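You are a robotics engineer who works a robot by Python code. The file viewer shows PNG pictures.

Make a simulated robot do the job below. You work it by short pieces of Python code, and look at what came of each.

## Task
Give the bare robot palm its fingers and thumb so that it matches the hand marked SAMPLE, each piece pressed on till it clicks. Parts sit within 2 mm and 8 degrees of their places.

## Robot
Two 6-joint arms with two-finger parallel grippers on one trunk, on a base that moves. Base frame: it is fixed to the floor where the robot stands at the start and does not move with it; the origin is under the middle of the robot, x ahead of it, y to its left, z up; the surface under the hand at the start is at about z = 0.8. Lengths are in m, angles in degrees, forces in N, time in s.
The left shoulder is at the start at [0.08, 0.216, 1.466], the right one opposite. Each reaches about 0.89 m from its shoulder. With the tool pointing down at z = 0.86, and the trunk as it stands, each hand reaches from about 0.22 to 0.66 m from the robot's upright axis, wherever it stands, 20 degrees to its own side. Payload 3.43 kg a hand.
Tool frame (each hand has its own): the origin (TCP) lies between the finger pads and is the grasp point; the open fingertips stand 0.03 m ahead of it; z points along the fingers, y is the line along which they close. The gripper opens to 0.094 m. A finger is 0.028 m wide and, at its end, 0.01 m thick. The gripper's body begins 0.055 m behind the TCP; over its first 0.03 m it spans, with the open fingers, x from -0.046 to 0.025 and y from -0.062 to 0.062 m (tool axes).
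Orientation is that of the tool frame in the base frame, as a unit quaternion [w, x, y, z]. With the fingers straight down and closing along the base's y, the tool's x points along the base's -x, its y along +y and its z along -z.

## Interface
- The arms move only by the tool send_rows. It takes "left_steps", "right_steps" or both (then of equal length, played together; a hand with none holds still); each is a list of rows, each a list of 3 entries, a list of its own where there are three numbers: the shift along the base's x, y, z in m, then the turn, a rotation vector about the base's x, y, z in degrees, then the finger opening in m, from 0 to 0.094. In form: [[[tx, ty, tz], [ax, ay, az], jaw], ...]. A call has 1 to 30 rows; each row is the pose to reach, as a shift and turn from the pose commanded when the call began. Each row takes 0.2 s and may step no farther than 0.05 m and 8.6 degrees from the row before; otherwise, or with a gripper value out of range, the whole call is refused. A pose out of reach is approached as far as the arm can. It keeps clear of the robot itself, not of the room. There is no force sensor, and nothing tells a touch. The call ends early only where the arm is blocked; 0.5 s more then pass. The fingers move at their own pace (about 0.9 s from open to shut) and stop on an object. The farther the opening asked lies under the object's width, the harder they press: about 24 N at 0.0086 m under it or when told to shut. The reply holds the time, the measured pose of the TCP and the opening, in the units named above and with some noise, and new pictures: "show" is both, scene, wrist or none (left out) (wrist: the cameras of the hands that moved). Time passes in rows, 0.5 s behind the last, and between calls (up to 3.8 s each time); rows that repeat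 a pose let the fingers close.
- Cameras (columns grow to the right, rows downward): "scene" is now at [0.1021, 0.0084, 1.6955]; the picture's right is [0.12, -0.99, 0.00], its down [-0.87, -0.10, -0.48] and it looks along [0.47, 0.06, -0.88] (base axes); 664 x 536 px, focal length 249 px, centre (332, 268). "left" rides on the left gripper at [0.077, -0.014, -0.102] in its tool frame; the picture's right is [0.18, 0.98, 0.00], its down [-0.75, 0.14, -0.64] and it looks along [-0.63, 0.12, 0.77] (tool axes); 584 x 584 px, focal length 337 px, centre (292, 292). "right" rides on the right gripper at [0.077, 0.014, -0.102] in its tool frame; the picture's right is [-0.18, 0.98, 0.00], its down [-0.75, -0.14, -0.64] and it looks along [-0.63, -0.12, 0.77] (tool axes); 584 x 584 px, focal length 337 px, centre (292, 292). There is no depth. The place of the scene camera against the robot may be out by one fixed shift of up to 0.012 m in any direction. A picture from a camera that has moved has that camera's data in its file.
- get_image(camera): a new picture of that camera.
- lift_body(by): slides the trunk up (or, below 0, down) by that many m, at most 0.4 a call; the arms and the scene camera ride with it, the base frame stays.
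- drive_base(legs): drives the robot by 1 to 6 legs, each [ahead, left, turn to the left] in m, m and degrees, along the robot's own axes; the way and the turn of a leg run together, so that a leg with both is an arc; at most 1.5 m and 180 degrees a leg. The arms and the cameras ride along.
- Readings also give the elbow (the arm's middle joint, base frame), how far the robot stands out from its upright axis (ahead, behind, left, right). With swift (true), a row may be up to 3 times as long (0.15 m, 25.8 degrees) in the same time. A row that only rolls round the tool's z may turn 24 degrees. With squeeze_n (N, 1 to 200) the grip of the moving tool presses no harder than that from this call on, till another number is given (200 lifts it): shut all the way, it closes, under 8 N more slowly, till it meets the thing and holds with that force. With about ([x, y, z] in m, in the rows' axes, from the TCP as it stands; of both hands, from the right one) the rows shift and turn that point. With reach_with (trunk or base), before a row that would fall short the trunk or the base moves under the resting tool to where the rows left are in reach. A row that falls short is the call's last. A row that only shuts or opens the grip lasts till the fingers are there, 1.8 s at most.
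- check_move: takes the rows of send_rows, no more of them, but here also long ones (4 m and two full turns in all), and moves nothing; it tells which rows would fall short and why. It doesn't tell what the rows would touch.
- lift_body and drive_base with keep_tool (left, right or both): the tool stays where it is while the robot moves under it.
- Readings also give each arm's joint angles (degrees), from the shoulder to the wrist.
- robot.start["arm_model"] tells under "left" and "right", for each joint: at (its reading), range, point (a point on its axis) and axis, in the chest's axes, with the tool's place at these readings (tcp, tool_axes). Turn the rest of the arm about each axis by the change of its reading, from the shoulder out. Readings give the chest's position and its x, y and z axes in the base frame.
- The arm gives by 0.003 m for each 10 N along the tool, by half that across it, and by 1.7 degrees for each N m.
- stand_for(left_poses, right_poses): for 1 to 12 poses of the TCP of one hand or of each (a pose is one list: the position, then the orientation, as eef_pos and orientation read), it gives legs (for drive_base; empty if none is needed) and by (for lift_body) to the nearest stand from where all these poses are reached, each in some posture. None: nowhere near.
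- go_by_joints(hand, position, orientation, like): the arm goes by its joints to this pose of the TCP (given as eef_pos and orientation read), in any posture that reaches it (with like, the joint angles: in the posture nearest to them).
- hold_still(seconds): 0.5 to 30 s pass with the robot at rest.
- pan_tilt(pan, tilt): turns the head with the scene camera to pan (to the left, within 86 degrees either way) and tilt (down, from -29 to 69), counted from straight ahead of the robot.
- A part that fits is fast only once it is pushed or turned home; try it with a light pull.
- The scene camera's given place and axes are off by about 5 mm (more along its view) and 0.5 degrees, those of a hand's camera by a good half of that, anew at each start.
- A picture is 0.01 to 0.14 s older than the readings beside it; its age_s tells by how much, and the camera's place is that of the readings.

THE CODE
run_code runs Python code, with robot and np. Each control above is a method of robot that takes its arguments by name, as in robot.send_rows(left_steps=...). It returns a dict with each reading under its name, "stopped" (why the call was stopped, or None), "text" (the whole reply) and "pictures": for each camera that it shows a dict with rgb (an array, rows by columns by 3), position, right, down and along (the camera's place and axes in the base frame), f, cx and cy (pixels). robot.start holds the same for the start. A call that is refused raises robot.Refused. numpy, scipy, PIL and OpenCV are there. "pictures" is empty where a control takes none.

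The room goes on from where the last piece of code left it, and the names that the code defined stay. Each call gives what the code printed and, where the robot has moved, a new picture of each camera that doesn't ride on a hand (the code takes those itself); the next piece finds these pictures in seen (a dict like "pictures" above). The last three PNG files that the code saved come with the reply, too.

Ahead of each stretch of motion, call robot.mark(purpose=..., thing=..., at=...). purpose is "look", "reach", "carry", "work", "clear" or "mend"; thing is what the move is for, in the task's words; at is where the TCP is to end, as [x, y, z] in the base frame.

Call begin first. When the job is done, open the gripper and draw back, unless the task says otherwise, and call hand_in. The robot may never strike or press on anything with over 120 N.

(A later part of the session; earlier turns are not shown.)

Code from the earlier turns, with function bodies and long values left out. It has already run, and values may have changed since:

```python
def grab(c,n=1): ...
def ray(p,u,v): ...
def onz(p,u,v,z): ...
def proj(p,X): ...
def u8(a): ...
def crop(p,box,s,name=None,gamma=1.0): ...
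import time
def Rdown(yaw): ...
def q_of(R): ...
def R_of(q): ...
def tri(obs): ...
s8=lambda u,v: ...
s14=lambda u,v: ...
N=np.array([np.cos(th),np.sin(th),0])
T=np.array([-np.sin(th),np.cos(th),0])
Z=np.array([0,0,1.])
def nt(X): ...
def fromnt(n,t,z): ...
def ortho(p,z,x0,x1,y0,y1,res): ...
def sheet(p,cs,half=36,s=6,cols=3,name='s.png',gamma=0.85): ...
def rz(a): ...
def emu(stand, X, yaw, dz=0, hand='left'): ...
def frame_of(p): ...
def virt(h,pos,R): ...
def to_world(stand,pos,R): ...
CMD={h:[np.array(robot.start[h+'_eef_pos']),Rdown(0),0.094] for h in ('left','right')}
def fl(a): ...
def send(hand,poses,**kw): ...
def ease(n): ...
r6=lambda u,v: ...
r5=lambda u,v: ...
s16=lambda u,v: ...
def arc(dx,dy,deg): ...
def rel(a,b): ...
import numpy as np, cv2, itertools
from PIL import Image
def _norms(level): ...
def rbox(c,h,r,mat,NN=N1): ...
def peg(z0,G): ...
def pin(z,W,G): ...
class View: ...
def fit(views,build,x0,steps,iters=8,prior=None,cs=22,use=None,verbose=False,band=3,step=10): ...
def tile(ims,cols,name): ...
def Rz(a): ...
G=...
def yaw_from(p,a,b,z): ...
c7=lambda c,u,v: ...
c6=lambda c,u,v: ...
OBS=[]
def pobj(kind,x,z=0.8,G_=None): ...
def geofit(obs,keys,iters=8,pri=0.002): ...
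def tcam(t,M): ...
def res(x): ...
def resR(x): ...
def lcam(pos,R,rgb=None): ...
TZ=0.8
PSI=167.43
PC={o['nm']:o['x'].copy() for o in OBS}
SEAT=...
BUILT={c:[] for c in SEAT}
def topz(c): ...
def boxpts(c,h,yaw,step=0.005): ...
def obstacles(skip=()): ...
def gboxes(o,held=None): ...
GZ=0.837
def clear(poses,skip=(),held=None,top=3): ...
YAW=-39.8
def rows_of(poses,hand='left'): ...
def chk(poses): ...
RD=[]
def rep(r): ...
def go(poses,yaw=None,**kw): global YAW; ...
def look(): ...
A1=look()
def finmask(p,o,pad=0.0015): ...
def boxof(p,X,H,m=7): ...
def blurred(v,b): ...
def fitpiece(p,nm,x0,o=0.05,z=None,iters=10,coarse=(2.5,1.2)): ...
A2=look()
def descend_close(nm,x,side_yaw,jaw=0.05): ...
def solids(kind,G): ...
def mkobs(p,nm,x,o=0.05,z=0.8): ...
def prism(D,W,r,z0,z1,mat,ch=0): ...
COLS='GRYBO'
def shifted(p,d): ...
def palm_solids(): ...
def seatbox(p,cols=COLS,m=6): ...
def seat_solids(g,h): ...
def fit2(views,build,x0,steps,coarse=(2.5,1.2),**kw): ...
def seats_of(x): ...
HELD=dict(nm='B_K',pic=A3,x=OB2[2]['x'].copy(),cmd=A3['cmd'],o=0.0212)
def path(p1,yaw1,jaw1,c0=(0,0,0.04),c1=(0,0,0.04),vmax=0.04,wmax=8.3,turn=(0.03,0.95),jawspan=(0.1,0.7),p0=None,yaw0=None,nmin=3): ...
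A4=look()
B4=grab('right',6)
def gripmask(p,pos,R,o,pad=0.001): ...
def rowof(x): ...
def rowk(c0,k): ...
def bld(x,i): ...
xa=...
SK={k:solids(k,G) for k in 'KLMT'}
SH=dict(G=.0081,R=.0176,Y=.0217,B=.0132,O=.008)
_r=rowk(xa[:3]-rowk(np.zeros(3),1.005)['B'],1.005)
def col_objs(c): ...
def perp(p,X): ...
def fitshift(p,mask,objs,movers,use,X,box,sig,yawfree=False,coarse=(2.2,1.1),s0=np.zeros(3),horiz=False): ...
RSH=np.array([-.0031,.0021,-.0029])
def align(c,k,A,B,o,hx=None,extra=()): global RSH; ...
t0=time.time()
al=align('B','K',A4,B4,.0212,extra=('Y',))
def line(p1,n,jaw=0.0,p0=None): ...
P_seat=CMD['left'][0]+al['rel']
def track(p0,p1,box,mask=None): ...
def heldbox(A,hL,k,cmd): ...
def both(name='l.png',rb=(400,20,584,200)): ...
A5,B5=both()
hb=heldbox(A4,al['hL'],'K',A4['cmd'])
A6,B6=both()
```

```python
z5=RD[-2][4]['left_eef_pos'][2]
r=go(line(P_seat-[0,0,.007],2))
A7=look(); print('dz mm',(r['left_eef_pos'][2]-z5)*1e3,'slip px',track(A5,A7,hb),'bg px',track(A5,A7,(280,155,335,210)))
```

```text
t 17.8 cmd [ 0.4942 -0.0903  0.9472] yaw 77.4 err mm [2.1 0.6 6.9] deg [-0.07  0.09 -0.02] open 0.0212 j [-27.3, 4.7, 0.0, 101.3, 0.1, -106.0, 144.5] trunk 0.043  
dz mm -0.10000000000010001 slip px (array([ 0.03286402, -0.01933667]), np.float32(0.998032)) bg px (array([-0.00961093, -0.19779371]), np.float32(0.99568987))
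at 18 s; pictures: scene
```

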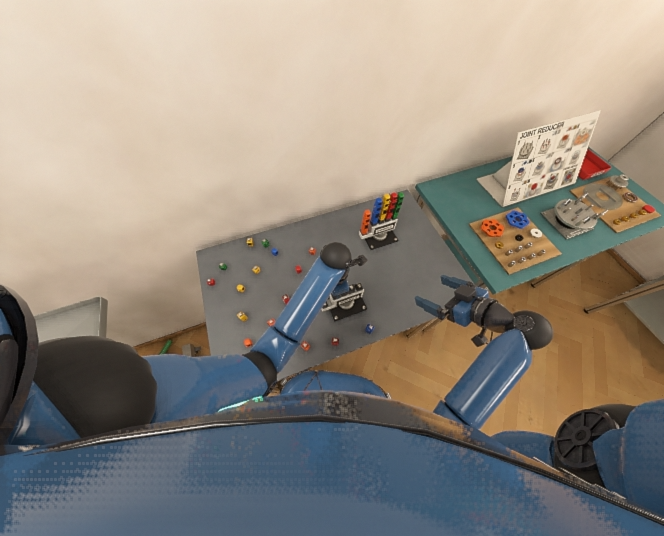

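```python
robot.mark(purpose='work',thing='light pull on the blue knuckle',at=fl(P_seat+[0,0,.0025]))
r=go(line(P_seat+[0,0,.0025],3))
A8=look(); print('dz mm',(r['left_eef_pos'][2]-z5)*1e3,'slip px',track(A5,A8,hb),'bg px',track(A5,A8,(280,155,335,210)))
```

```text
t 18.6 cmd [ 0.4942 -0.0903  0.9567] yaw 77.4 err mm [ 2.2  0.5 -2.6] deg [ 0.02  0.16 -0.02] open 0.0212 j [-27.4, 4.5, 0.0, 101.8, 0.1, -106.3, 144.7] trunk 0.043  
dz mm -0.10000000000010001 slip px (array([0.01739157, 0.00812768]), np.float32(0.996766)) bg px (array([ 0.02916196, -0.08598414]), np.float32(0.9975377))
at 19 s; pictures: scene
```

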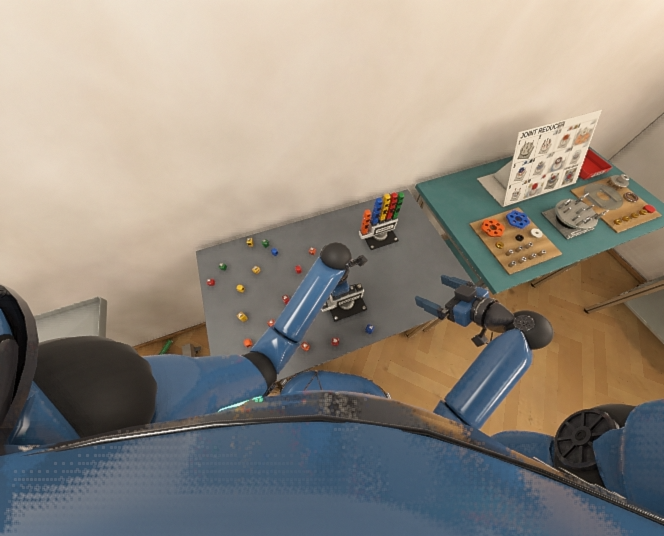

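```python
def release(c,k,up=None,toward=(0,0),jaw=0.044,jaw2=0.05):
    BUILT[c].append(k)
    p0=CMD['left'][0].copy(); up=up or (G['H'+k]+(0 if k=='T' else .01)-.007+.008)
    p1=p0+[toward[0],toward[1],up]
    ps=[(p0,CMD['left'][1],jaw)]; sv=CMD['left'][2]; CMD['left'][2]=jaw
    ps+=path(p1,YAW,jaw2,c0=(0,0,up*.5),c1=(-toward[0]*.6,-toward[1]*.6,-up*.2),vmax=.025)
    print('clear',clear(ps[1:]),chk(ps)); CMD['left'][2]=sv
    robot.mark(purpose='clear',thing=NAME[c]+' '+KN[k],at=fl(p1))
    return go(ps)
NAME=dict(G='the green',R='the red',Y='the yellow',B='the blue',O='the orange'); KN=dict(K='knuckle piece',L='long piece',M='middle piece',T='tip piece')
DIG=dict(G='little finger',R='ring finger',Y='middle finger',B='index finger',O='thumb')
for c in 'GRYB': SEAT[c]=SEAT[c]-[0,0,0.0009]+T*0.0004
r=release('B','K')
A9,B9=both()
crop(A9,(150,0,450,360),3,'r.png',.85)
```

```text
clear [('colB', (0.0093, 'tip-1', 0)), ('colY', (0.0111, 'tip-1', 0)), ('palm', (0.0281, 'tip-1', 0))] every row is in reach
t 20.4 cmd [ 0.4942 -0.0903  0.9906] yaw 77.4 err mm [0.8 1.  1.3] deg [ 0.02  0.16 -0.02] open 0.05 j [-27.4, 5.8, 0.0, 106.8, 0.1, -112.6, 144.7] trunk 0.043
at 20 s; pictures: scene, l.png, r.png
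```

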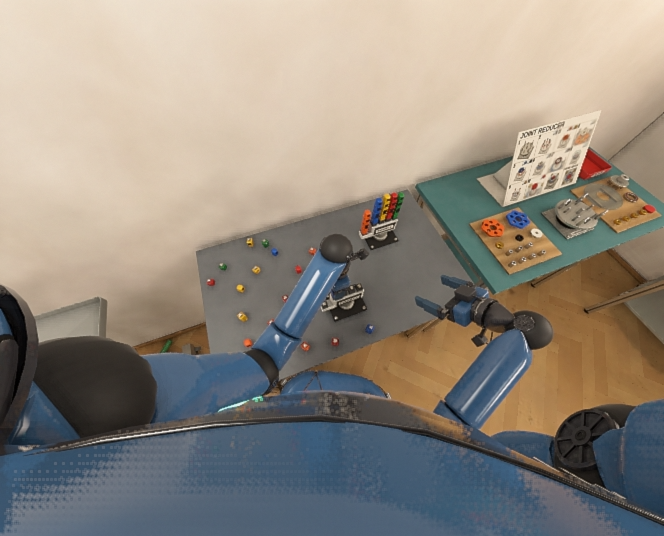

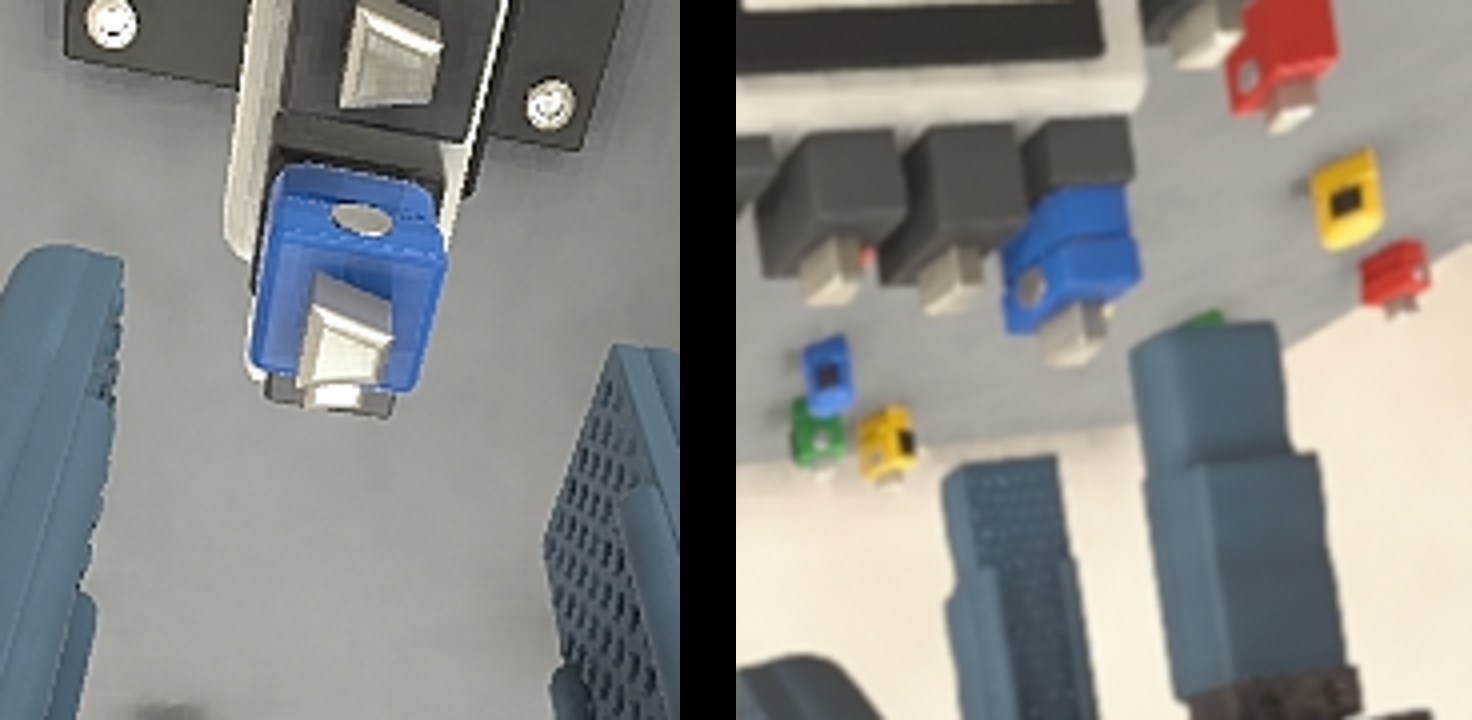

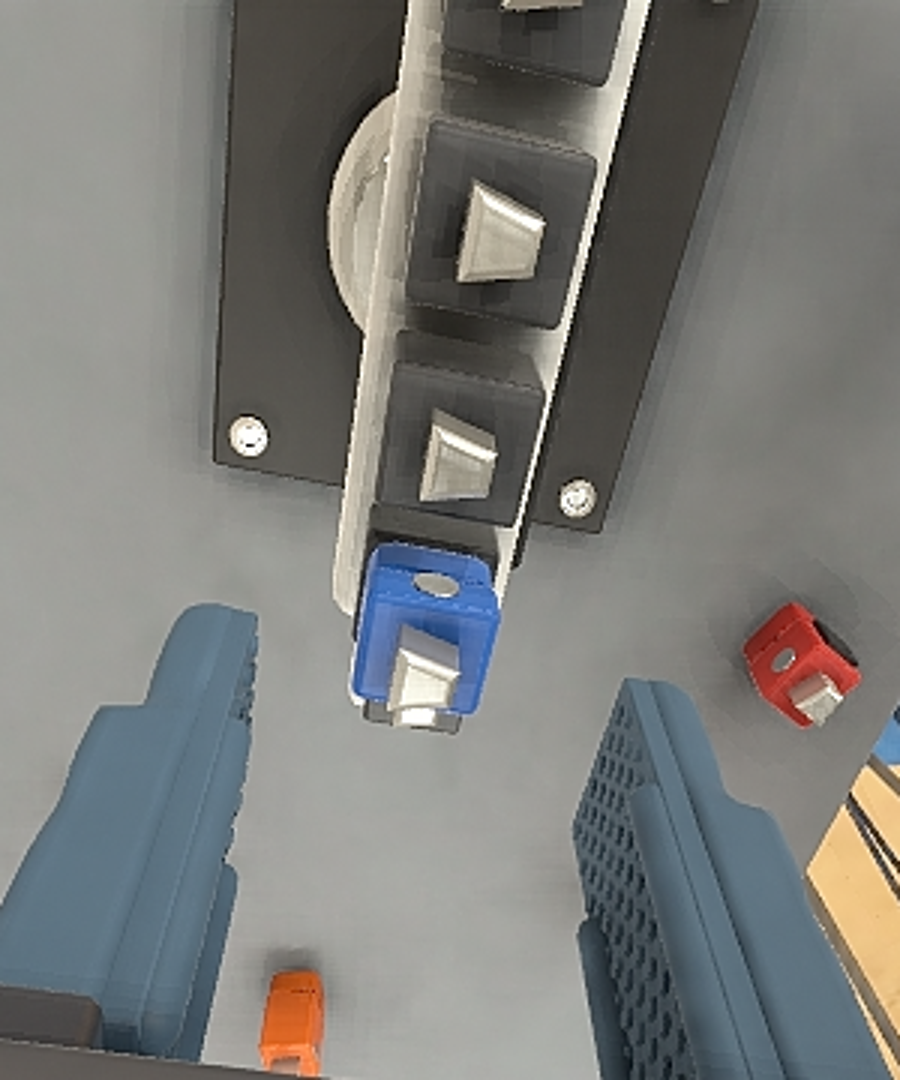

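```python
def seated(c,A,B,o=0.05,extra=()):
    """offset of the top piece of column c against the piece below it"""
    k=BUILT[c].pop()
    try:
        h=np.r_[SEAT[c][:2],topz(c)]; a=align(c,k,A,B,o,hx=CMD['left'][1].inv().apply(h-CMD['left'][0]),extra=extra)
    finally: BUILT[c].append(k)
    return a
a9=seated('B',A9,B9,extra=('Y',))
B9s=shifted(B9,-RSH)
X,e=tri([(A9,205+336/4,140+394/4),(B9s,400+(1205-736)/4,20+50/4)]);print('thumb peg',nt(X).round(4),e)
X,e=tri([(A9,205+343/4,140+356/4),(B9s,400+(1072-736)/4,20+348/4)]);print('blue peg',nt(X).round(4),e,nt(SEAT['B']))
def findyaw(p,nm,xy,o=0.05,n=12):
    k=nm[2]; H=G['H'+k]+(0 if k=='T' else .01); v=blurred(View(p,boxof(p,[xy[0],xy[1],TZ],H,10),ss=2,mask=finmask(p,o)),1.3); best=[]
    for a in np.arange(n)*360/n:
        x,_,c=fit([v],lambda x,i:[(SK[k],np.array([x[0],x[1],TZ]),Rz(x[2]))],[xy[0],xy[1],a],[5e-4,5e-4,2.5],iters=5,band=6,step=20,cs=30); best.append((c,x))
    best.sort(key=lambda b:b[0]); out=[]
    for c,x in best[:3]:
        x,c,v=fitpiece(p,nm,x,o,coarse=(1.,)); out.append((c,x,v))
    out.sort(key=lambda b:b[0]); print(nm,[(round(float(c),3),x.round(4)) for c,x,v in out])
    return out[0][1],out[0][2]
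x,v=findyaw(A9,'R_M',onz(A9,150+816/3,700/3,0.84)); PC['R_M']=x
tile([v.outline([pobj('M',x)],5),np.array(crop(A9,(0,0,584,400),1))],2,'r.png')
```

```text
held in tool [ 0.55 -0.71 73.31] yaw -0.6 target shift [ 0.5  -0.13  0.  ] relL [0.04 0.01 0.  ] rel [-0.05  0.5  -1.07] lam 1.07 res 0.14 cost [0.92 0.69 0.31 0.31]
thumb peg [0.4971 0.0598 0.8869] [array([-0.6, -1.8]), array([1.5, 0.1])]
blue peg [0.5033 0.0182 0.9489] [array([-0.6, -1.8]), array([1. , 0.1])] [0.50223261 0.01897353 0.91729091]
R_M [(0.52, array([ 3.833000e-01, -1.950000e-02,  2.317011e+02])), (0.521, array([ 3.833000e-01, -1.950000e-02,  2.316949e+02])), (0.664, array([ 3.83100e-01, -1.98000e-02,  5.16262e+01]))]
at 20 s; pictures: a.png, r.png
```

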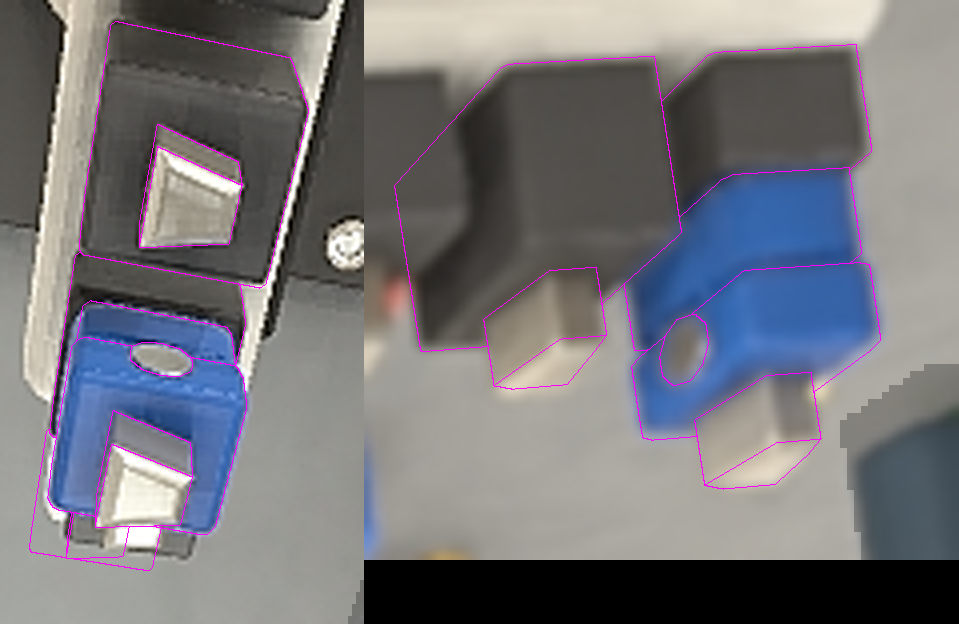

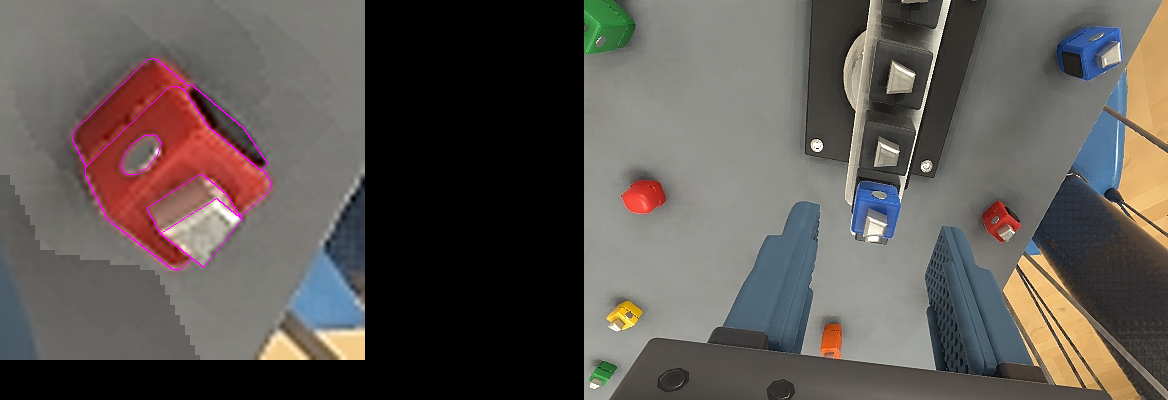

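```python
SEAT['O']=fromnt(.4965,.060,.877)
PC['R_M'][2]-=360
x,v=findyaw(A9,'B_L',onz(A9,526,55,0.851),n=8); PC['B_L']=x; ims=[v.outline([pobj('L',x)],4)]
def shoulder():
    r=RD[-1][4]; return np.array(r['chest position'])+np.array(r['chest axes']).T@[0.0797,0.2156,0]
def azim(xy): s_=shoulder(); return np.degrees(np.arctan2(xy[1]-s_[1],xy[0]-s_[0]))
def options(nm):
    x=PC[nm]; out=[]
    for side in (-1,1):   # -1: camera on the little-finger side at the palm
        yp=PSI-90 if side<0 else PSI-270
        base=x[2]-90 if side<0 else x[2]+90
        for m in (-2,-1,0,1,2):
            y=base+360*m; j7=y-azim(x[:2])
            if abs(j7)<168: out.append((round(abs(y-YAW)+abs(yp-y)),side,round(float(y),1),round(float(j7)),round(float(y-YAW)),round(float(yp-y))))
    return sorted(out)
def reach(nm,yw,c0=(0,0,0.0),c1=(0,0,.06),hz=None,dry=False,**kw):
    x=PC[nm]; k=nm[2]; hz=hz or GZ+G['H'+k]+(0 if k=='T' else .01)+0.001
    ps=path([x[0],x[1],hz],yw,0.05,c0=c0,c1=c1,**kw); cl=clear(ps); ck=chk(ps[:30]); print(len(ps),cl,ck)
    if dry or cl[0][1][0]<0.006 or ck!='every row is in reach': print('NOT MOVED'); return None
    robot.mark(purpose='reach',thing=NAME[nm[0]]+' '+KN[k],at=[x[0],x[1],GZ])
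    return go(ps,yw)
def sight(nm,show=True):
    A=look(); x0=PC[nm]; x,c,v=fitpiece(A,nm,x0)
    print(nm,x.round(4),'moved',((x-x0)*[1e3,1e3,1]).round(1),'cost %.2f'%c)
    tile([np.array(crop(A,(0,0,584,400),1,None,.85)),v.outline([pobj(nm[2],x)],3)],2,'l.png'); return A,x,c
tile(ims,1,'r.png')
print(options('Y_K'))
r=reach('Y_K',options('Y_K')[0][2],c0=(.06,.04,.015),c1=(-.03,-.02,.07))
if r: A,x,c=sight('Y_K')
```

```text
B_L [(0.443, array([ 0.3531, -0.1448, 28.2926])), (0.446, array([ 0.3532, -0.1448, 28.1572])), (0.62, array([ 3.535000e-01, -1.447000e-01,  2.086643e+02]))]
[(76, -1, 115.2, 137, 38, -38), (180, 1, -64.8, -43, -142, -38)]
12 [('colB', (0.0121, 'tip1', 1)), ('Y_K', (0.0147, 'tip1', 11)), ('colY', (0.0331, 'tip1', 0))] every row is in reach
t 23.4 cmd [0.788  0.0905 0.8709] yaw 115.2 err mm [ 1.5  2.6 -2.2] deg [-0.41 -0.01 -0.29] open 0.05 j [19.0, 19.9, 0.0, 65.4, 0.2, -85.2, 135.8] trunk 0.043  
Y_K [ 7.865000e-01  8.670000e-02 -1.539914e+02] moved [-1.5 -3.7  0.8] cost 1.07
at 23 s; pictures: scene, r.png, l.png
```

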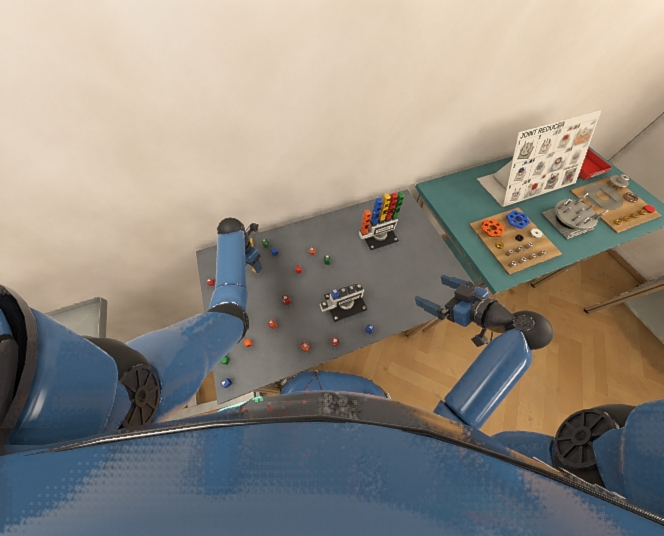

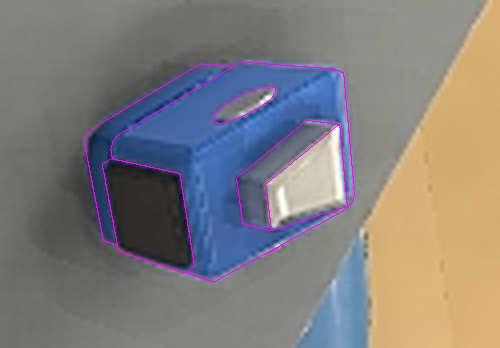

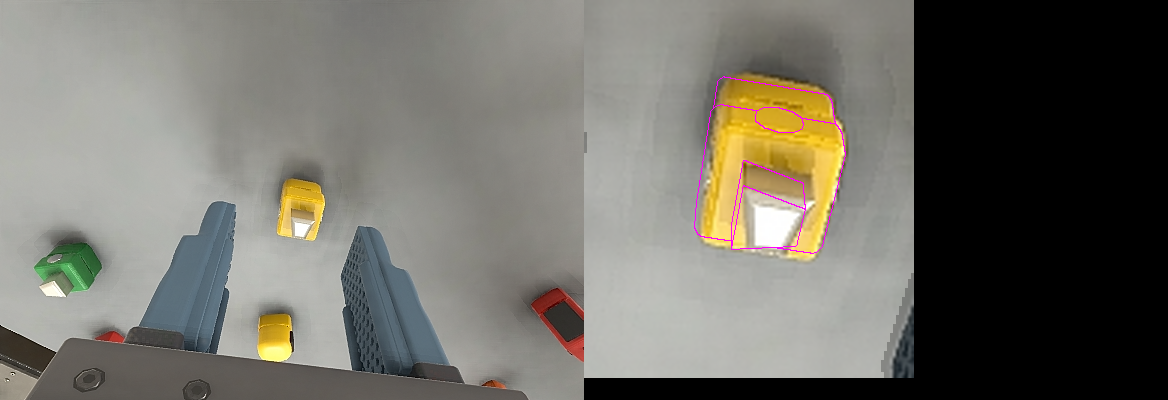

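```python
def four(p,nm,x,o=0.094):
    out=[]
    for d in (0,90,180,270):
        xx,c,v=fitpiece(p,nm,np.r_[x[:2],x[2]+d],o,iters=6,coarse=(1.2,)); out.append((round(float(c),2),d,xx,v))
    out.sort(key=lambda b:b[0]); print(nm,[(c,d) for c,d,_,_ in out],out[0][2].round(4)); return out[0][2],out[0][3]
x,v=four(A,'Y_K',x,0.05); PC['Y_K']=x; ims=[v.outline([pobj('K',x)],3)]
x,v=findyaw(A,'G_K',onz(A,55,288,0.833),n=8); PC['G_K']=x; ims.append(v.outline([pobj('K',x)],3))
for o in OBS:
    if o['nm'] in('B_K','Y_K') or o['kind']=='T': continue
    x,v=four(o['p'],o['nm'],o['x']); ims.append(v.outline([pobj(o['kind'],x)],3))
tile(ims,5,'r.png')
```

```text
Y_K [(0.83, 270), (0.97, 180), (0.98, 90), (1.01, 0)] [7.86000e-01 8.65000e-02 1.15262e+02]
G_K [(0.499, array([ 0.8727,  0.1955, 45.053 ])), (0.645, array([8.723000e-01, 1.949000e-01, 3.153997e+02])), (0.668, array([  0.8724,   0.1951, 138.7082]))]
G_L [(0.35, 0), (0.47, 180), (0.6, 270), (0.64, 90)] [ 0.6684 -0.1702 39.7763]
O_K [(0.56, 0), (0.66, 180), (0.84, 270), (0.85, 90)] [ 7.425000e-01 -1.436000e-01 -1.440838e+02]
Y_M [(0.66, 0), (0.9, 180), (1.01, 90), (1.01, 270)] [9.216000e-01 5.460000e-02 1.478837e+02]
B_M [(0.54, 0), (0.84, 180), (0.92, 90), (0.93, 270)] [  0.4661   0.3441 -82.9998]
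O_L [(0.48, 0), (0.68, 180), (0.86, 270), (0.89, 90)] [ 0.5553  0.133  93.1628]
R_L [(0.35, 0), (0.45, 180), (0.52, 90), (0.52, 270)] [ 0.6088  0.049  -1.3562]
Y_L [(0.57, 0), (0.65, 180), (0.67, 90), (0.68, 270)] [ 0.6374  0.2119 14.7241]
at 23 s; pictures: r.png
```

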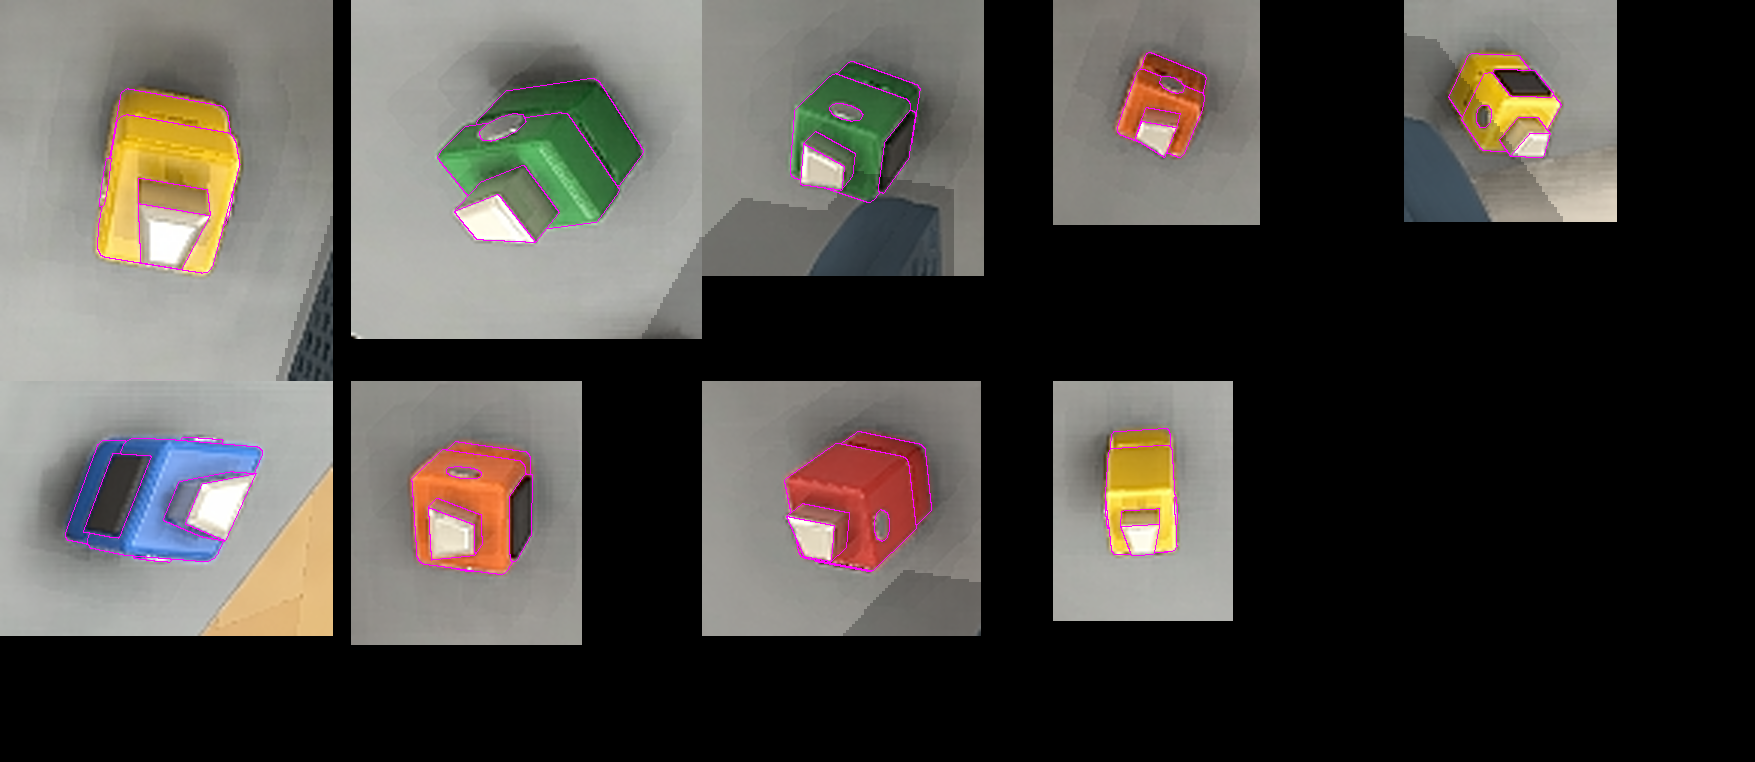

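```python
VIEWS=[A1,A2,A9,A]
x=PC['Y_K']; yw=x[2]-90
ps=path([x[0],x[1],GZ+0.015],yw,0.05,c0=(0,0,0),c1=(0,0,.015),turn=(0,1)); print(len(ps),clear(ps),chk(ps))
robot.mark(purpose='reach',thing='the yellow knuckle piece',at=[x[0],x[1],GZ])
r=go(ps,yw)
A,x,c=sight('Y_K'); VIEWS.append(A)
```

```text
13 [('Y_K', (0.0088, 'tip-1', 8)), ('Y_T', (0.0344, 'fin1', 12)), ('B_T', (0.0448, 'fin-1', 11))] every row is in reach
t 26.5 cmd [0.786  0.0865 0.852 ] yaw 25.3 err mm [3.3 1.7 0.6] deg [ 0.06  0.25 -0.08] open 0.05 j [18.2, 21.1, 0.0, 60.3, 0.0, -81.6, 46.9] trunk 0.043  
Y_K [7.857000e-01 8.780000e-02 1.146469e+02] moved [-0.3  1.3 -0.6] cost 0.63
at 27 s; pictures: scene, l.png
```

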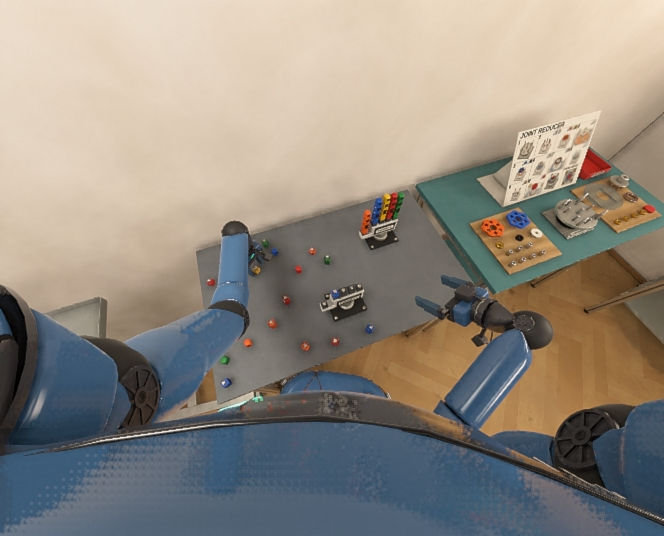

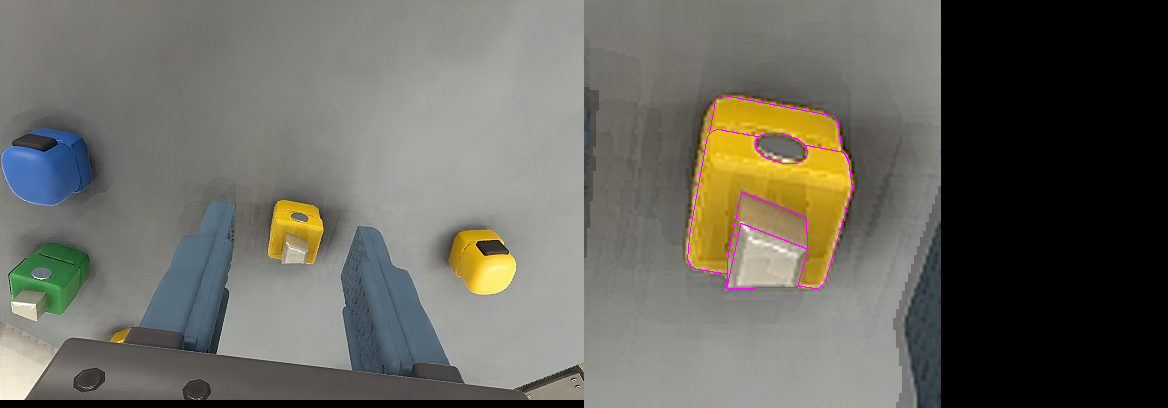

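```python
PC['Y_K']=x.copy()
xg,v=findyaw(A,'G_M',onz(A,28,304,0.840),n=8); PC['G_M']=xg; ims=[v.outline([pobj('M',xg)],3)]
for nm in('B_T','Y_T'):
    xx,c,v=fitpiece(A,nm,PC[nm]); print(nm,xx.round(4),PC[nm].round(4),c); PC[nm]=xx; ims.append(v.outline([pobj('T',xx)],3))
tile(ims,3,'r.png')
def grip(nm):
    x=PC[nm]; y=x[2]-90; y+=180*round((YAW-y)/180)
    r=descend_close(nm,x,y); HELD.update(nm=nm,o=r['left_opening'],pic=look(),side=-1 if abs((y-(x[2]-90)+180)%360-180)<10 else 1); del PC[nm]
    assert 0.019<r['left_opening']<0.0245, 'odd opening'
    return r
def carry(c0=(0,0,.13),c1=(0,0,.035),gap=.0195,dry=False,**kw):
    nm=HELD['nm']; c,k=nm[0],nm[2]; yw=PSI-90 if HELD['side']<0 else PSI-270
    tgt=np.r_[SEAT[c][:2],topz(c)+gap+GZ-TZ]-N*(0 if k=='K' else .0008)+OFF[HELD['side']]
    ps=path(tgt,yw,0.0,c0=c0,c1=c1,**kw); cl=clear(ps,held=k,top=4); ck=chk(ps[:30]); print(len(ps),cl,ck)
    if dry or cl[0][1][0]<0.004 or ck!='every row is in reach' or len(ps)>30: print('NOT MOVED'); return None
    robot.mark(purpose='carry',thing=NAME[c]+' '+KN[k],at=fl(tgt-[0,0,gap]))
    return go(ps,yw)
OFF={-1:np.zeros(3),1:np.zeros(3)}
def aim(extra=(),right=True):
    nm=HELD['nm']; A=look(); B=grab('right',5) if right else None
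    a=align(nm[0],nm[2],A,B,HELD['o'],extra=extra); a.update(A=A,B=B,nm=nm,side=HELD['side'],cmd=CMD['left'][0].copy()); AL.append(a); return a
AL=[]
grip('Y_K')
r=carry(c0=(-.01,0,.13),c1=(.04,.03,.04),turn=(.1,.85))
if r: al=aim()
```

```text
G_M [(0.429, array([8.791000e-01, 1.100000e-03, 2.831774e+02])), (0.672, array([8.76600e-01, 1.20000e-03, 2.99817e+02])), (0.69, array([8.76800e-01, 1.10000e-03, 1.23192e+02]))]
B_T [ 8.197000e-01 -1.290000e-02 -1.559865e+02] [ 8.208000e-01 -1.010000e-02 -1.551434e+02] 0.2884177
Y_T [   0.7435    0.173  -139.4122] [   0.7483    0.1726 -140.2749] 0.5060918
t 28.3 cmd [0.7857 0.0878 0.837 ] yaw 24.6 err mm [ 2.   0.8 -1.2] deg [ 0.15  0.38 -0.27] open 0.0212 j [18.4, 21.9, 0.0, 56.2, 0.0, -78.3, 45.9] trunk 0.043  
13 [('colB', (0.0028, 'held', 11)), ('colY', (0.0095, 'held', 12)), ('colR', (0.0191, 'held', 12)), ('palm', (0.0433, 'held', 12))] every row is in reach
NOT MOVED
at 28 s; pictures: scene, r.png
```

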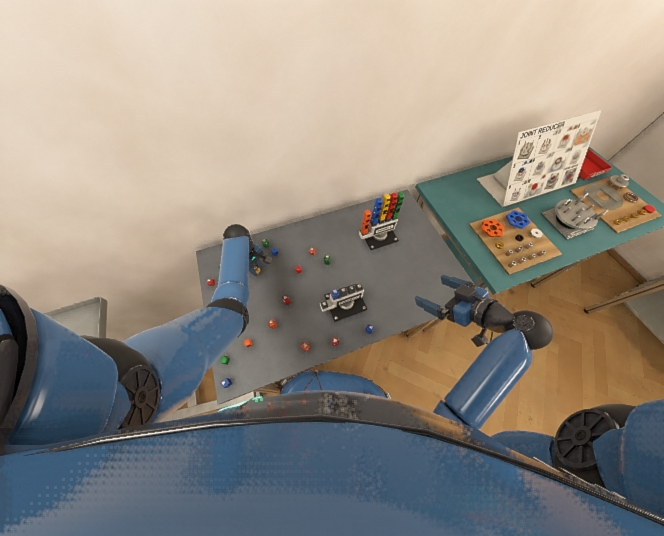

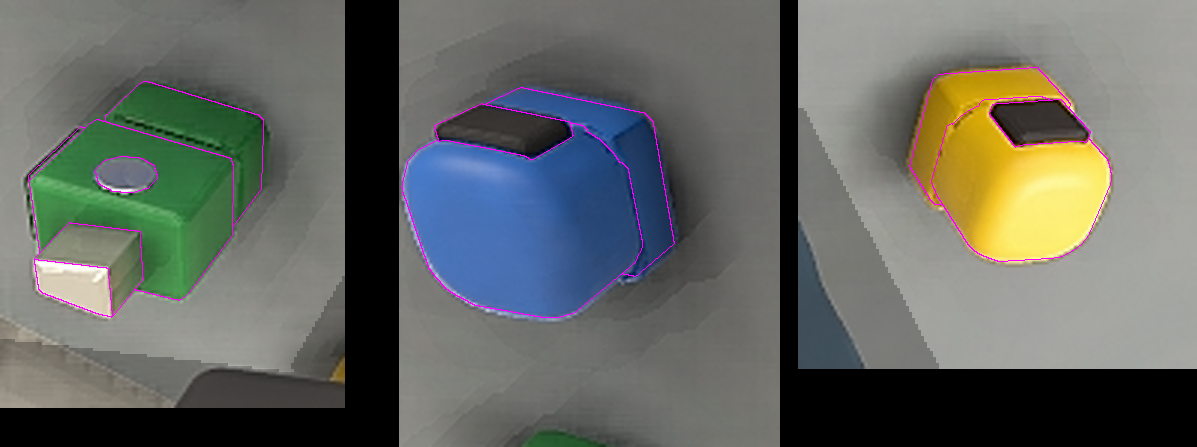

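```python
def reach_margin(p,sh=None):
    sh=shoulder() if sh is None else sh
    r_=np.hypot(p[0]-sh[0]-.001,p[1]-sh[1]); dz=p[2]+.205-sh[2]
    far=0.678-np.hypot(r_,dz); high=np.hypot(r_-.3038,dz-.1005)-.364
    return min(far,high)
def best_path(tgt,yw,jaw,held,c0s,c1s,want=0.009,skip=(),turns=((.06,.9),),**kw):
    cands=[]
    for c0 in c0s:
        for c1 in c1s:
            for tn in turns:
                ps=path(tgt,yw,jaw,c0=c0,c1=c1,turn=tn,**kw); P_=np.array([CMD['left'][0]]+[p[0] for p in ps])
                if min(reach_margin(p) for p in P_[1:])<min(0.002,reach_margin(P_[-1])-1e-4) or len(ps)>30: continue
                cands.append((np.linalg.norm(np.diff(P_,axis=0),axis=1).sum(),ps,c0,c1))
    cands.sort(key=lambda c:c[0]); best=None
    for L,ps,c0,c1 in cands:
        cl=clear(ps,skip=skip,held=held,top=4); mid=clear(ps[1:-2],skip=skip,held=held,top=1)[0][1][0] if False else None
        if best is None or cl[0][1][0]>best[0]+1e-4: best=(cl[0][1][0],ps,cl,c0,c1)
        if cl[0][1][0]>=want: break
    return best
def carry(gap=.0195,dry=False,want=0.0075,c0s=None,c1s=None,**kw):
    nm=HELD['nm']; c,k=nm[0],nm[2]; yw=PSI-90 if HELD['side']<0 else PSI-270
    tgt=np.r_[SEAT[c][:2],topz(c)+gap+GZ-TZ]-N*(0 if k=='K' else .0008)+OFF[HELD['side']]
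    d=CMD['left'][0]-tgt; s_=np.sign(d@N); dz=max(-d[2],0.03)
    c0s=c0s or [Z*dz*f for f in (1.0,1.3)]
    c1s=c1s or [N*s_*a+T*t_+Z*h for a in (0,.04,.08) for t_ in (0,.04) for h in (.02,.04,.07)]
    b=best_path(tgt,yw,0.0,k,c0s,c1s,want=want,**kw)
    if b is None: print('no path in reach; margin at target',reach_margin(tgt)); return None
    ps=b[1]; ck=chk(ps); print(len(ps),b[2],nt(b[3]).round(2),nt(b[4]).round(2),'top z %.3f'%max(p[0][2] for p in ps),ck)
    if dry or b[0]<0.004 or ck!='every row is in reach': print('NOT MOVED'); return None
    robot.mark(purpose='carry',thing=NAME[c]+' '+KN[k],at=fl(tgt-[0,0,gap]))
    return go(ps,yw)
t0=time.time(); r=carry(); print(time.time()-t0)
if r: al=aim()
```

```text
13 [('colB', (0.0085, 'held', 11)), ('colY', (0.0095, 'held', 12)), ('colR', (0.0191, 'held', 12)), ('palm', (0.0433, 'held', 12))] [0.   0.   0.15] [ 0.08 -0.    0.04] top z 0.997 every row is in reach
t 31.3 cmd [ 0.4879 -0.1194  0.9823] yaw 77.4 err mm [ 1.8  1.5 -0.4] deg [ 0.07 -0.09 -0.25] open 0.0212 j [-29.8, 9.2, 0.0, 100.8, -0.1, -110.0, 146.9] trunk 0.043  
9.945892572402954
held in tool [-0.3   0.05 37.  ] yaw 0.3 target shift [-0.39 -0.19  0.  ] relL [ -0.34  -0.49 -19.5 ] rel [ -0.47   0.16 -20.8 ] lam 1.30 res 0.30 cost [0.89 0.69 0.22 0.42]
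at 31 s; pictures: scene, a.png
```

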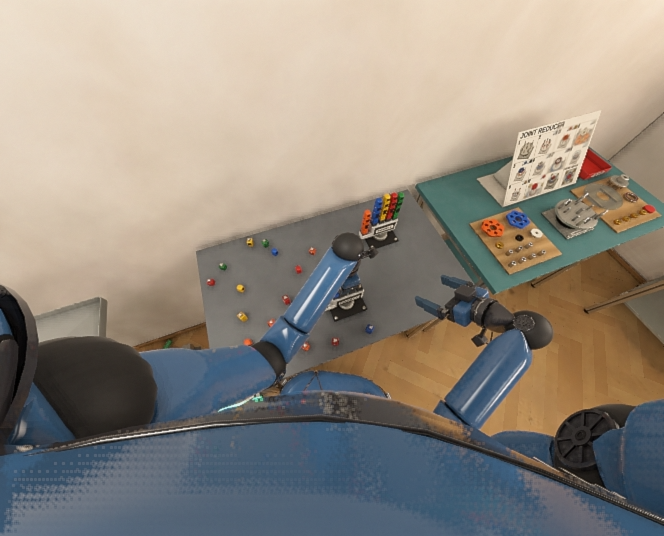

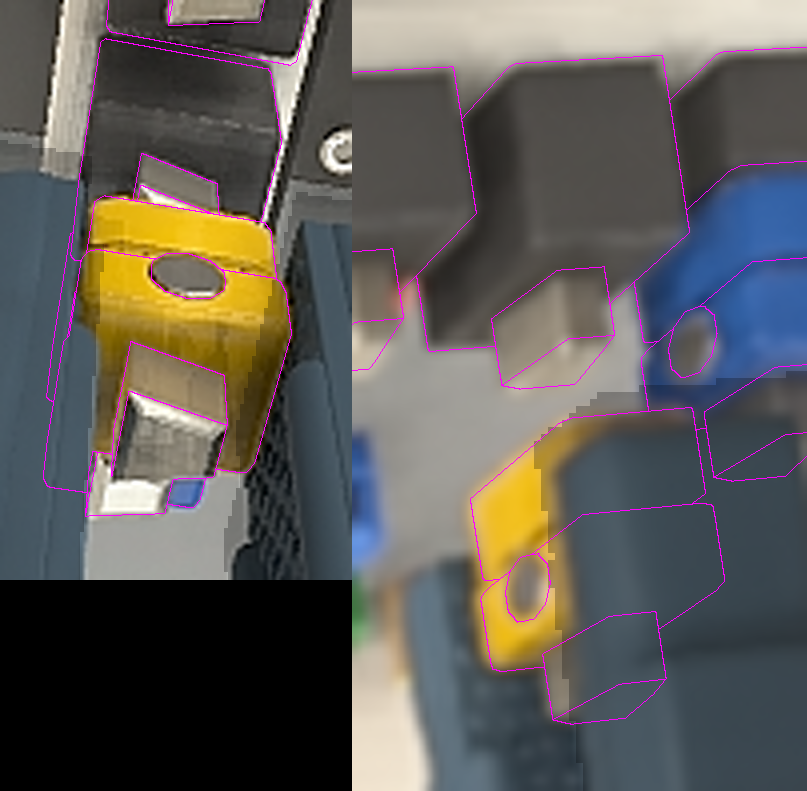

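```python
def insert(al,bias=0.0,press=.0055,w=1.0):
    """bias: part of lam that is a known offset of the right view"""
    nm=al['nm']; c,k=nm[0],nm[2]; A=al['A']; dL=al['tL']-A['position']; dL/=-dL[2]
    rel=al['relL']+dL*(al.get('lam',bias)-bias)*w; print('using rel',(nt(rel)*1e3).round(2))
    assert np.linalg.norm(rel[:2])<0.006 and -0.03<rel[2]<-0.013
    p0=CMD['left'][0].copy(); Ps=p0+rel; R=CMD['left'][1]
    zs=np.interp([.2,.45,.7,.9,1.],[0,1],[p0[2],Ps[2]]); ps=[(np.r_[p0[:2]+rel[:2]*(.8 if i==0 else 1),z],R,0.0) for i,z in enumerate(zs)]
    ps+=[(Ps-Z*press*.55,R,0.0),(Ps-Z*press,R,0.0)]
    robot.mark(purpose='work',thing='press %s %s onto the %s'%(NAME[c],KN[k],DIG[c]),at=fl(Ps))
    r=go(ps); A1_=look(); hb=heldbox(A,al['hL'],k,A['cmd']); sl,q=track(A,A1_,hb)
    gz=(r['left_eef_pos'][2]-Ps[2])*1e3; print('pressed: reading - seat %.1f mm, slip px'%gz,sl.round(2),'q %.2f'%q)
    al.update(Ps=Ps,Ap=A1_,rp=r,hb=hb,slip=sl,gz=gz)
    return abs(gz)<3.2 and np.abs(sl).max()<1.5
def pull(al,up=.0025):
    nm=al['nm']; Ps=al['Ps']; R=CMD['left'][1]
    robot.mark(purpose='work',thing='light pull on %s %s'%(NAME[nm[0]],KN[nm[2]]),at=fl(Ps+Z*up))
    r=go(line(Ps+Z*up,3)); A=look(); sl,q=track(al['Ap'],A,al['hb'])
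    bg,q2=track(al['Ap'],A,(255,110,345,200)); dz=(r['left_eef_pos'][2]-al['rp']['left_eef_pos'][2])*1e3
    print('pulled: rose %.1f mm, slip px'%dz,sl.round(2),'background px',bg.round(2),'q %.2f'%q2); al.update(Aq=A,dz=dz)
    return abs(dz)<0.5 and np.abs(sl).max()<0.5
ok=insert(al,bias=.0008)
ok=ok and pull(al); print('HOLDS' if ok else 'CHECK')
if ok:
    r=release('Y','K',up=.033); A,B=both()
```

```text
using rel [ -0.39  -0.24 -20.  ]
t 32.9 cmd [ 0.4875 -0.1196  0.9568] yaw 77.4 err mm [2.3 2.  5.1] deg [ 0.07 -0.09 -0.25] open 0.0212 j [-29.8, 8.8, 0.0, 97.4, 0.0, -106.4, 146.9] trunk 0.043  
pressed: reading - seat -0.4 mm, slip px [-0.09  0.34] q 0.98
t 33.6 cmd [ 0.4875 -0.1196  0.9648] yaw 77.4 err mm [ 2.3  2.  -2.9] deg [ 0.07 -0.09 -0.25] open 0.0212 j [-29.9, 8.5, 0.0, 98.0, 0.0, -106.6, 147.0] trunk 0.043  
pulled: rose 0.0 mm, slip px [-0.01 -0.01] background px [-0.   -0.01] q 1.00
HOLDS
clear [('colY', (0.0092, 'tip-1', 0)), ('colB', (0.01, 'tip-1', 0)), ('colR', (0.0191, 'tip-1', 0))] every row is in reach
t 35.2 cmd [ 0.4875 -0.1196  0.9978] yaw 77.4 err mm [1.4 0.5 0.1] deg [ 0.    0.   -0.25] open 0.0504 j [-29.8, 9.8, 0.0, 102.9, 0.0, -112.8, 146.9] trunk 0.043
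at 35 s; pictures: scene, l.png
```

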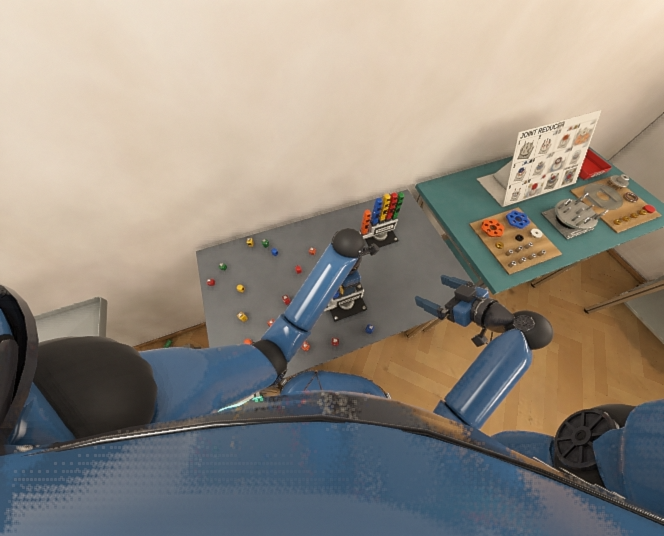

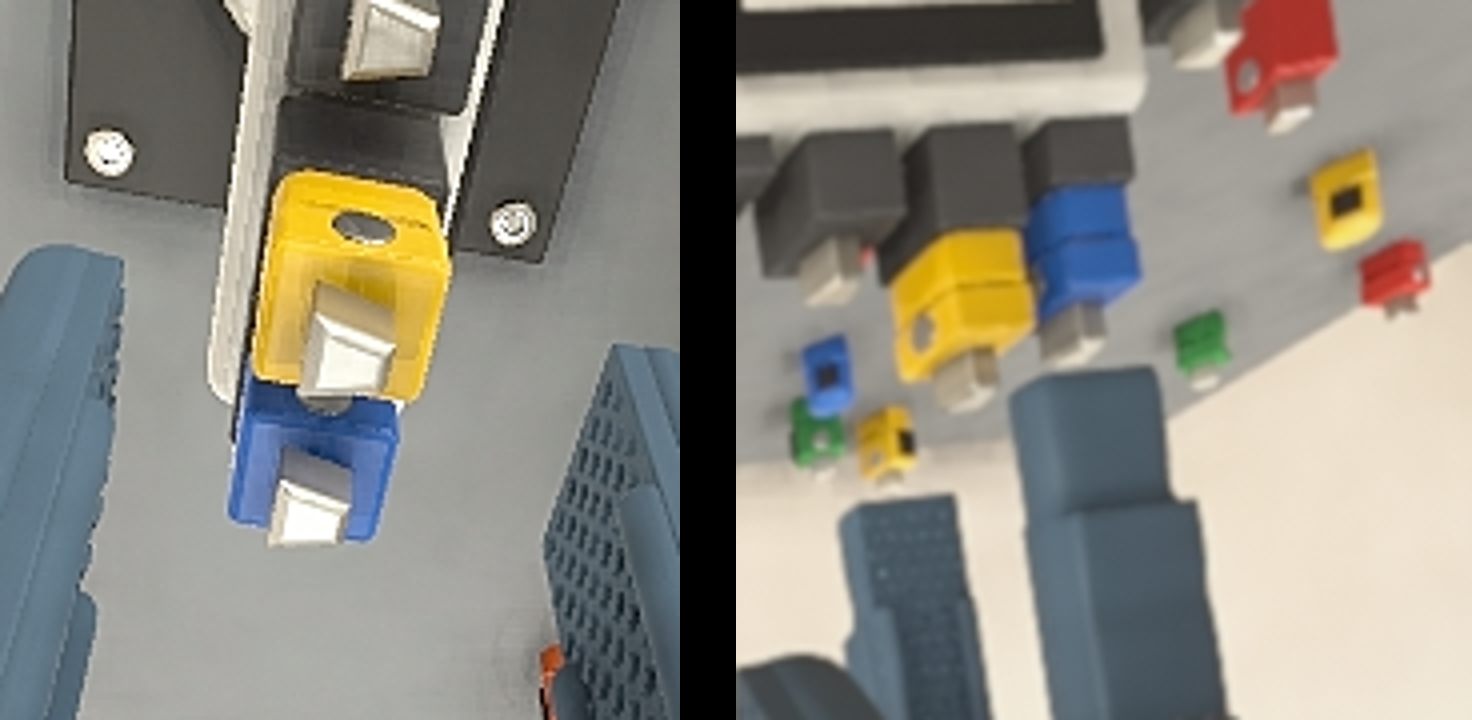

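```python
def reach(nm,yw=None,hz=None,dry=False,want=0.010,c0s=None,c1s=None,dzt=0.0,**kw):
    x=PC[nm]; k=nm[2]; hz=hz or GZ+G['H'+k]+(0 if k=='T' else .01)+0.001
    op=options(nm); print(op); yw=op[0][2] if yw is None else yw
    tgt=np.array([x[0],x[1],hz+dzt]); d=tgt-CMD['left'][0]; s_=np.sign(d@N); dh=d*[1,1,0]; dz=max(-d[2],.03)
    c0s=c0s or [dh*.3+Z*h for h in (0,.02)]+[N*s_*.07+Z*h for h in (.005,.03,.06)]
    c1s=c1s or [-dh*.08+Z*dz*f for f in (.55,.9,1.3)]
    b=best_path(tgt,yw,0.05,None,c0s,c1s,want=want,**kw)
    if b is None: print('no path; margin',reach_margin(tgt)); return None
    ps=b[1]; ck=chk(ps); fin=chk([ps[-1],(np.r_[x[:2],GZ+dzt],Rdown(yw),.05)]) if abs(yw-YAW)<170 else ''
    print(len(ps),b[2],ck,'| grasp:',fin,'margin %.3f'%reach_margin(np.r_[x[:2],GZ+dzt]))
    if dry or b[0]<0.006 or ck!='every row is in reach': print('NOT MOVED'); return None
    robot.mark(purpose='reach',thing=NAME[nm[0]]+' '+KN[k],at=[x[0],x[1],GZ])
    return go(ps,yw)
r=reach('G_K',dry=True)
print(options('O_K'))
for nm in PC: print(nm,round(reach_margin(np.r_[PC[nm][:2],GZ]),3),end='; ')
```

```text
[(245, -1, -44.9, -38, -122, 122), (295, 1, 135.1, 142, 58, -238)]
20 [('colY', (0.0102, 'tip1', 1)), ('G_K', (0.0147, 'tip1', 19)), ('colB', (0.0155, 'tip1', 1)), ('R_K', (0.0278, 'tip1', 19))] every row is in reach | grasp: every row is in reach margin 0.001
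NOT MOVED
[(180, 1, -54.2, -8, -132, -48)]
G_L -0.005; O_K -0.027; Y_M -0.062; B_M 0.185; O_L 0.164; R_L 0.137; Y_L 0.161; R_T 0.047; O_T 0.171; G_T 0.172; Y_T 0.092; B_T -0.013; G_K 0.001; R_K 0.031; B_L 0.09; G_M -0.049; R_M 0.161; O_M 0.17;
at 35 s; pictures: scene
```

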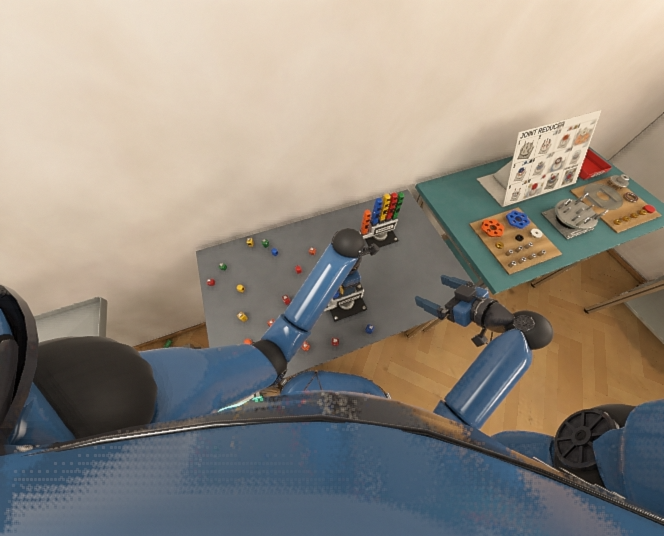

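```python
r=reach('G_K')
if r: A,x,c=sight('G_K'); VIEWS.append(A); PC['G_K']=x; print(proj(A,np.r_[PC['R_K'][:2],0.833]))
```

```text
[(245, -1, -44.9, -38, -122, 122), (295, 1, 135.1, 142, 58, -238)]
20 [('colY', (0.0102, 'tip1', 1)), ('G_K', (0.0147, 'tip1', 19)), ('colB', (0.0155, 'tip1', 1)), ('R_K', (0.0278, 'tip1', 19))] every row is in reach | grasp: every row is in reach margin 0.001
t 39.7 cmd [0.8727 0.1955 0.8709] yaw -44.9 err mm [3.1 0.8 1.4] deg [-0.02  0.26 -0.13] open 0.0504 j [32.8, 33.1, 0.0, 44.3, 0.1, -77.5, -37.9] trunk 0.043  
G_K [ 0.8703  0.1938 44.1053] moved [-2.4 -1.8 -0.9] cost 0.43
[379.2248766   72.96621682]
at 40 s; pictures: scene, l.png
```

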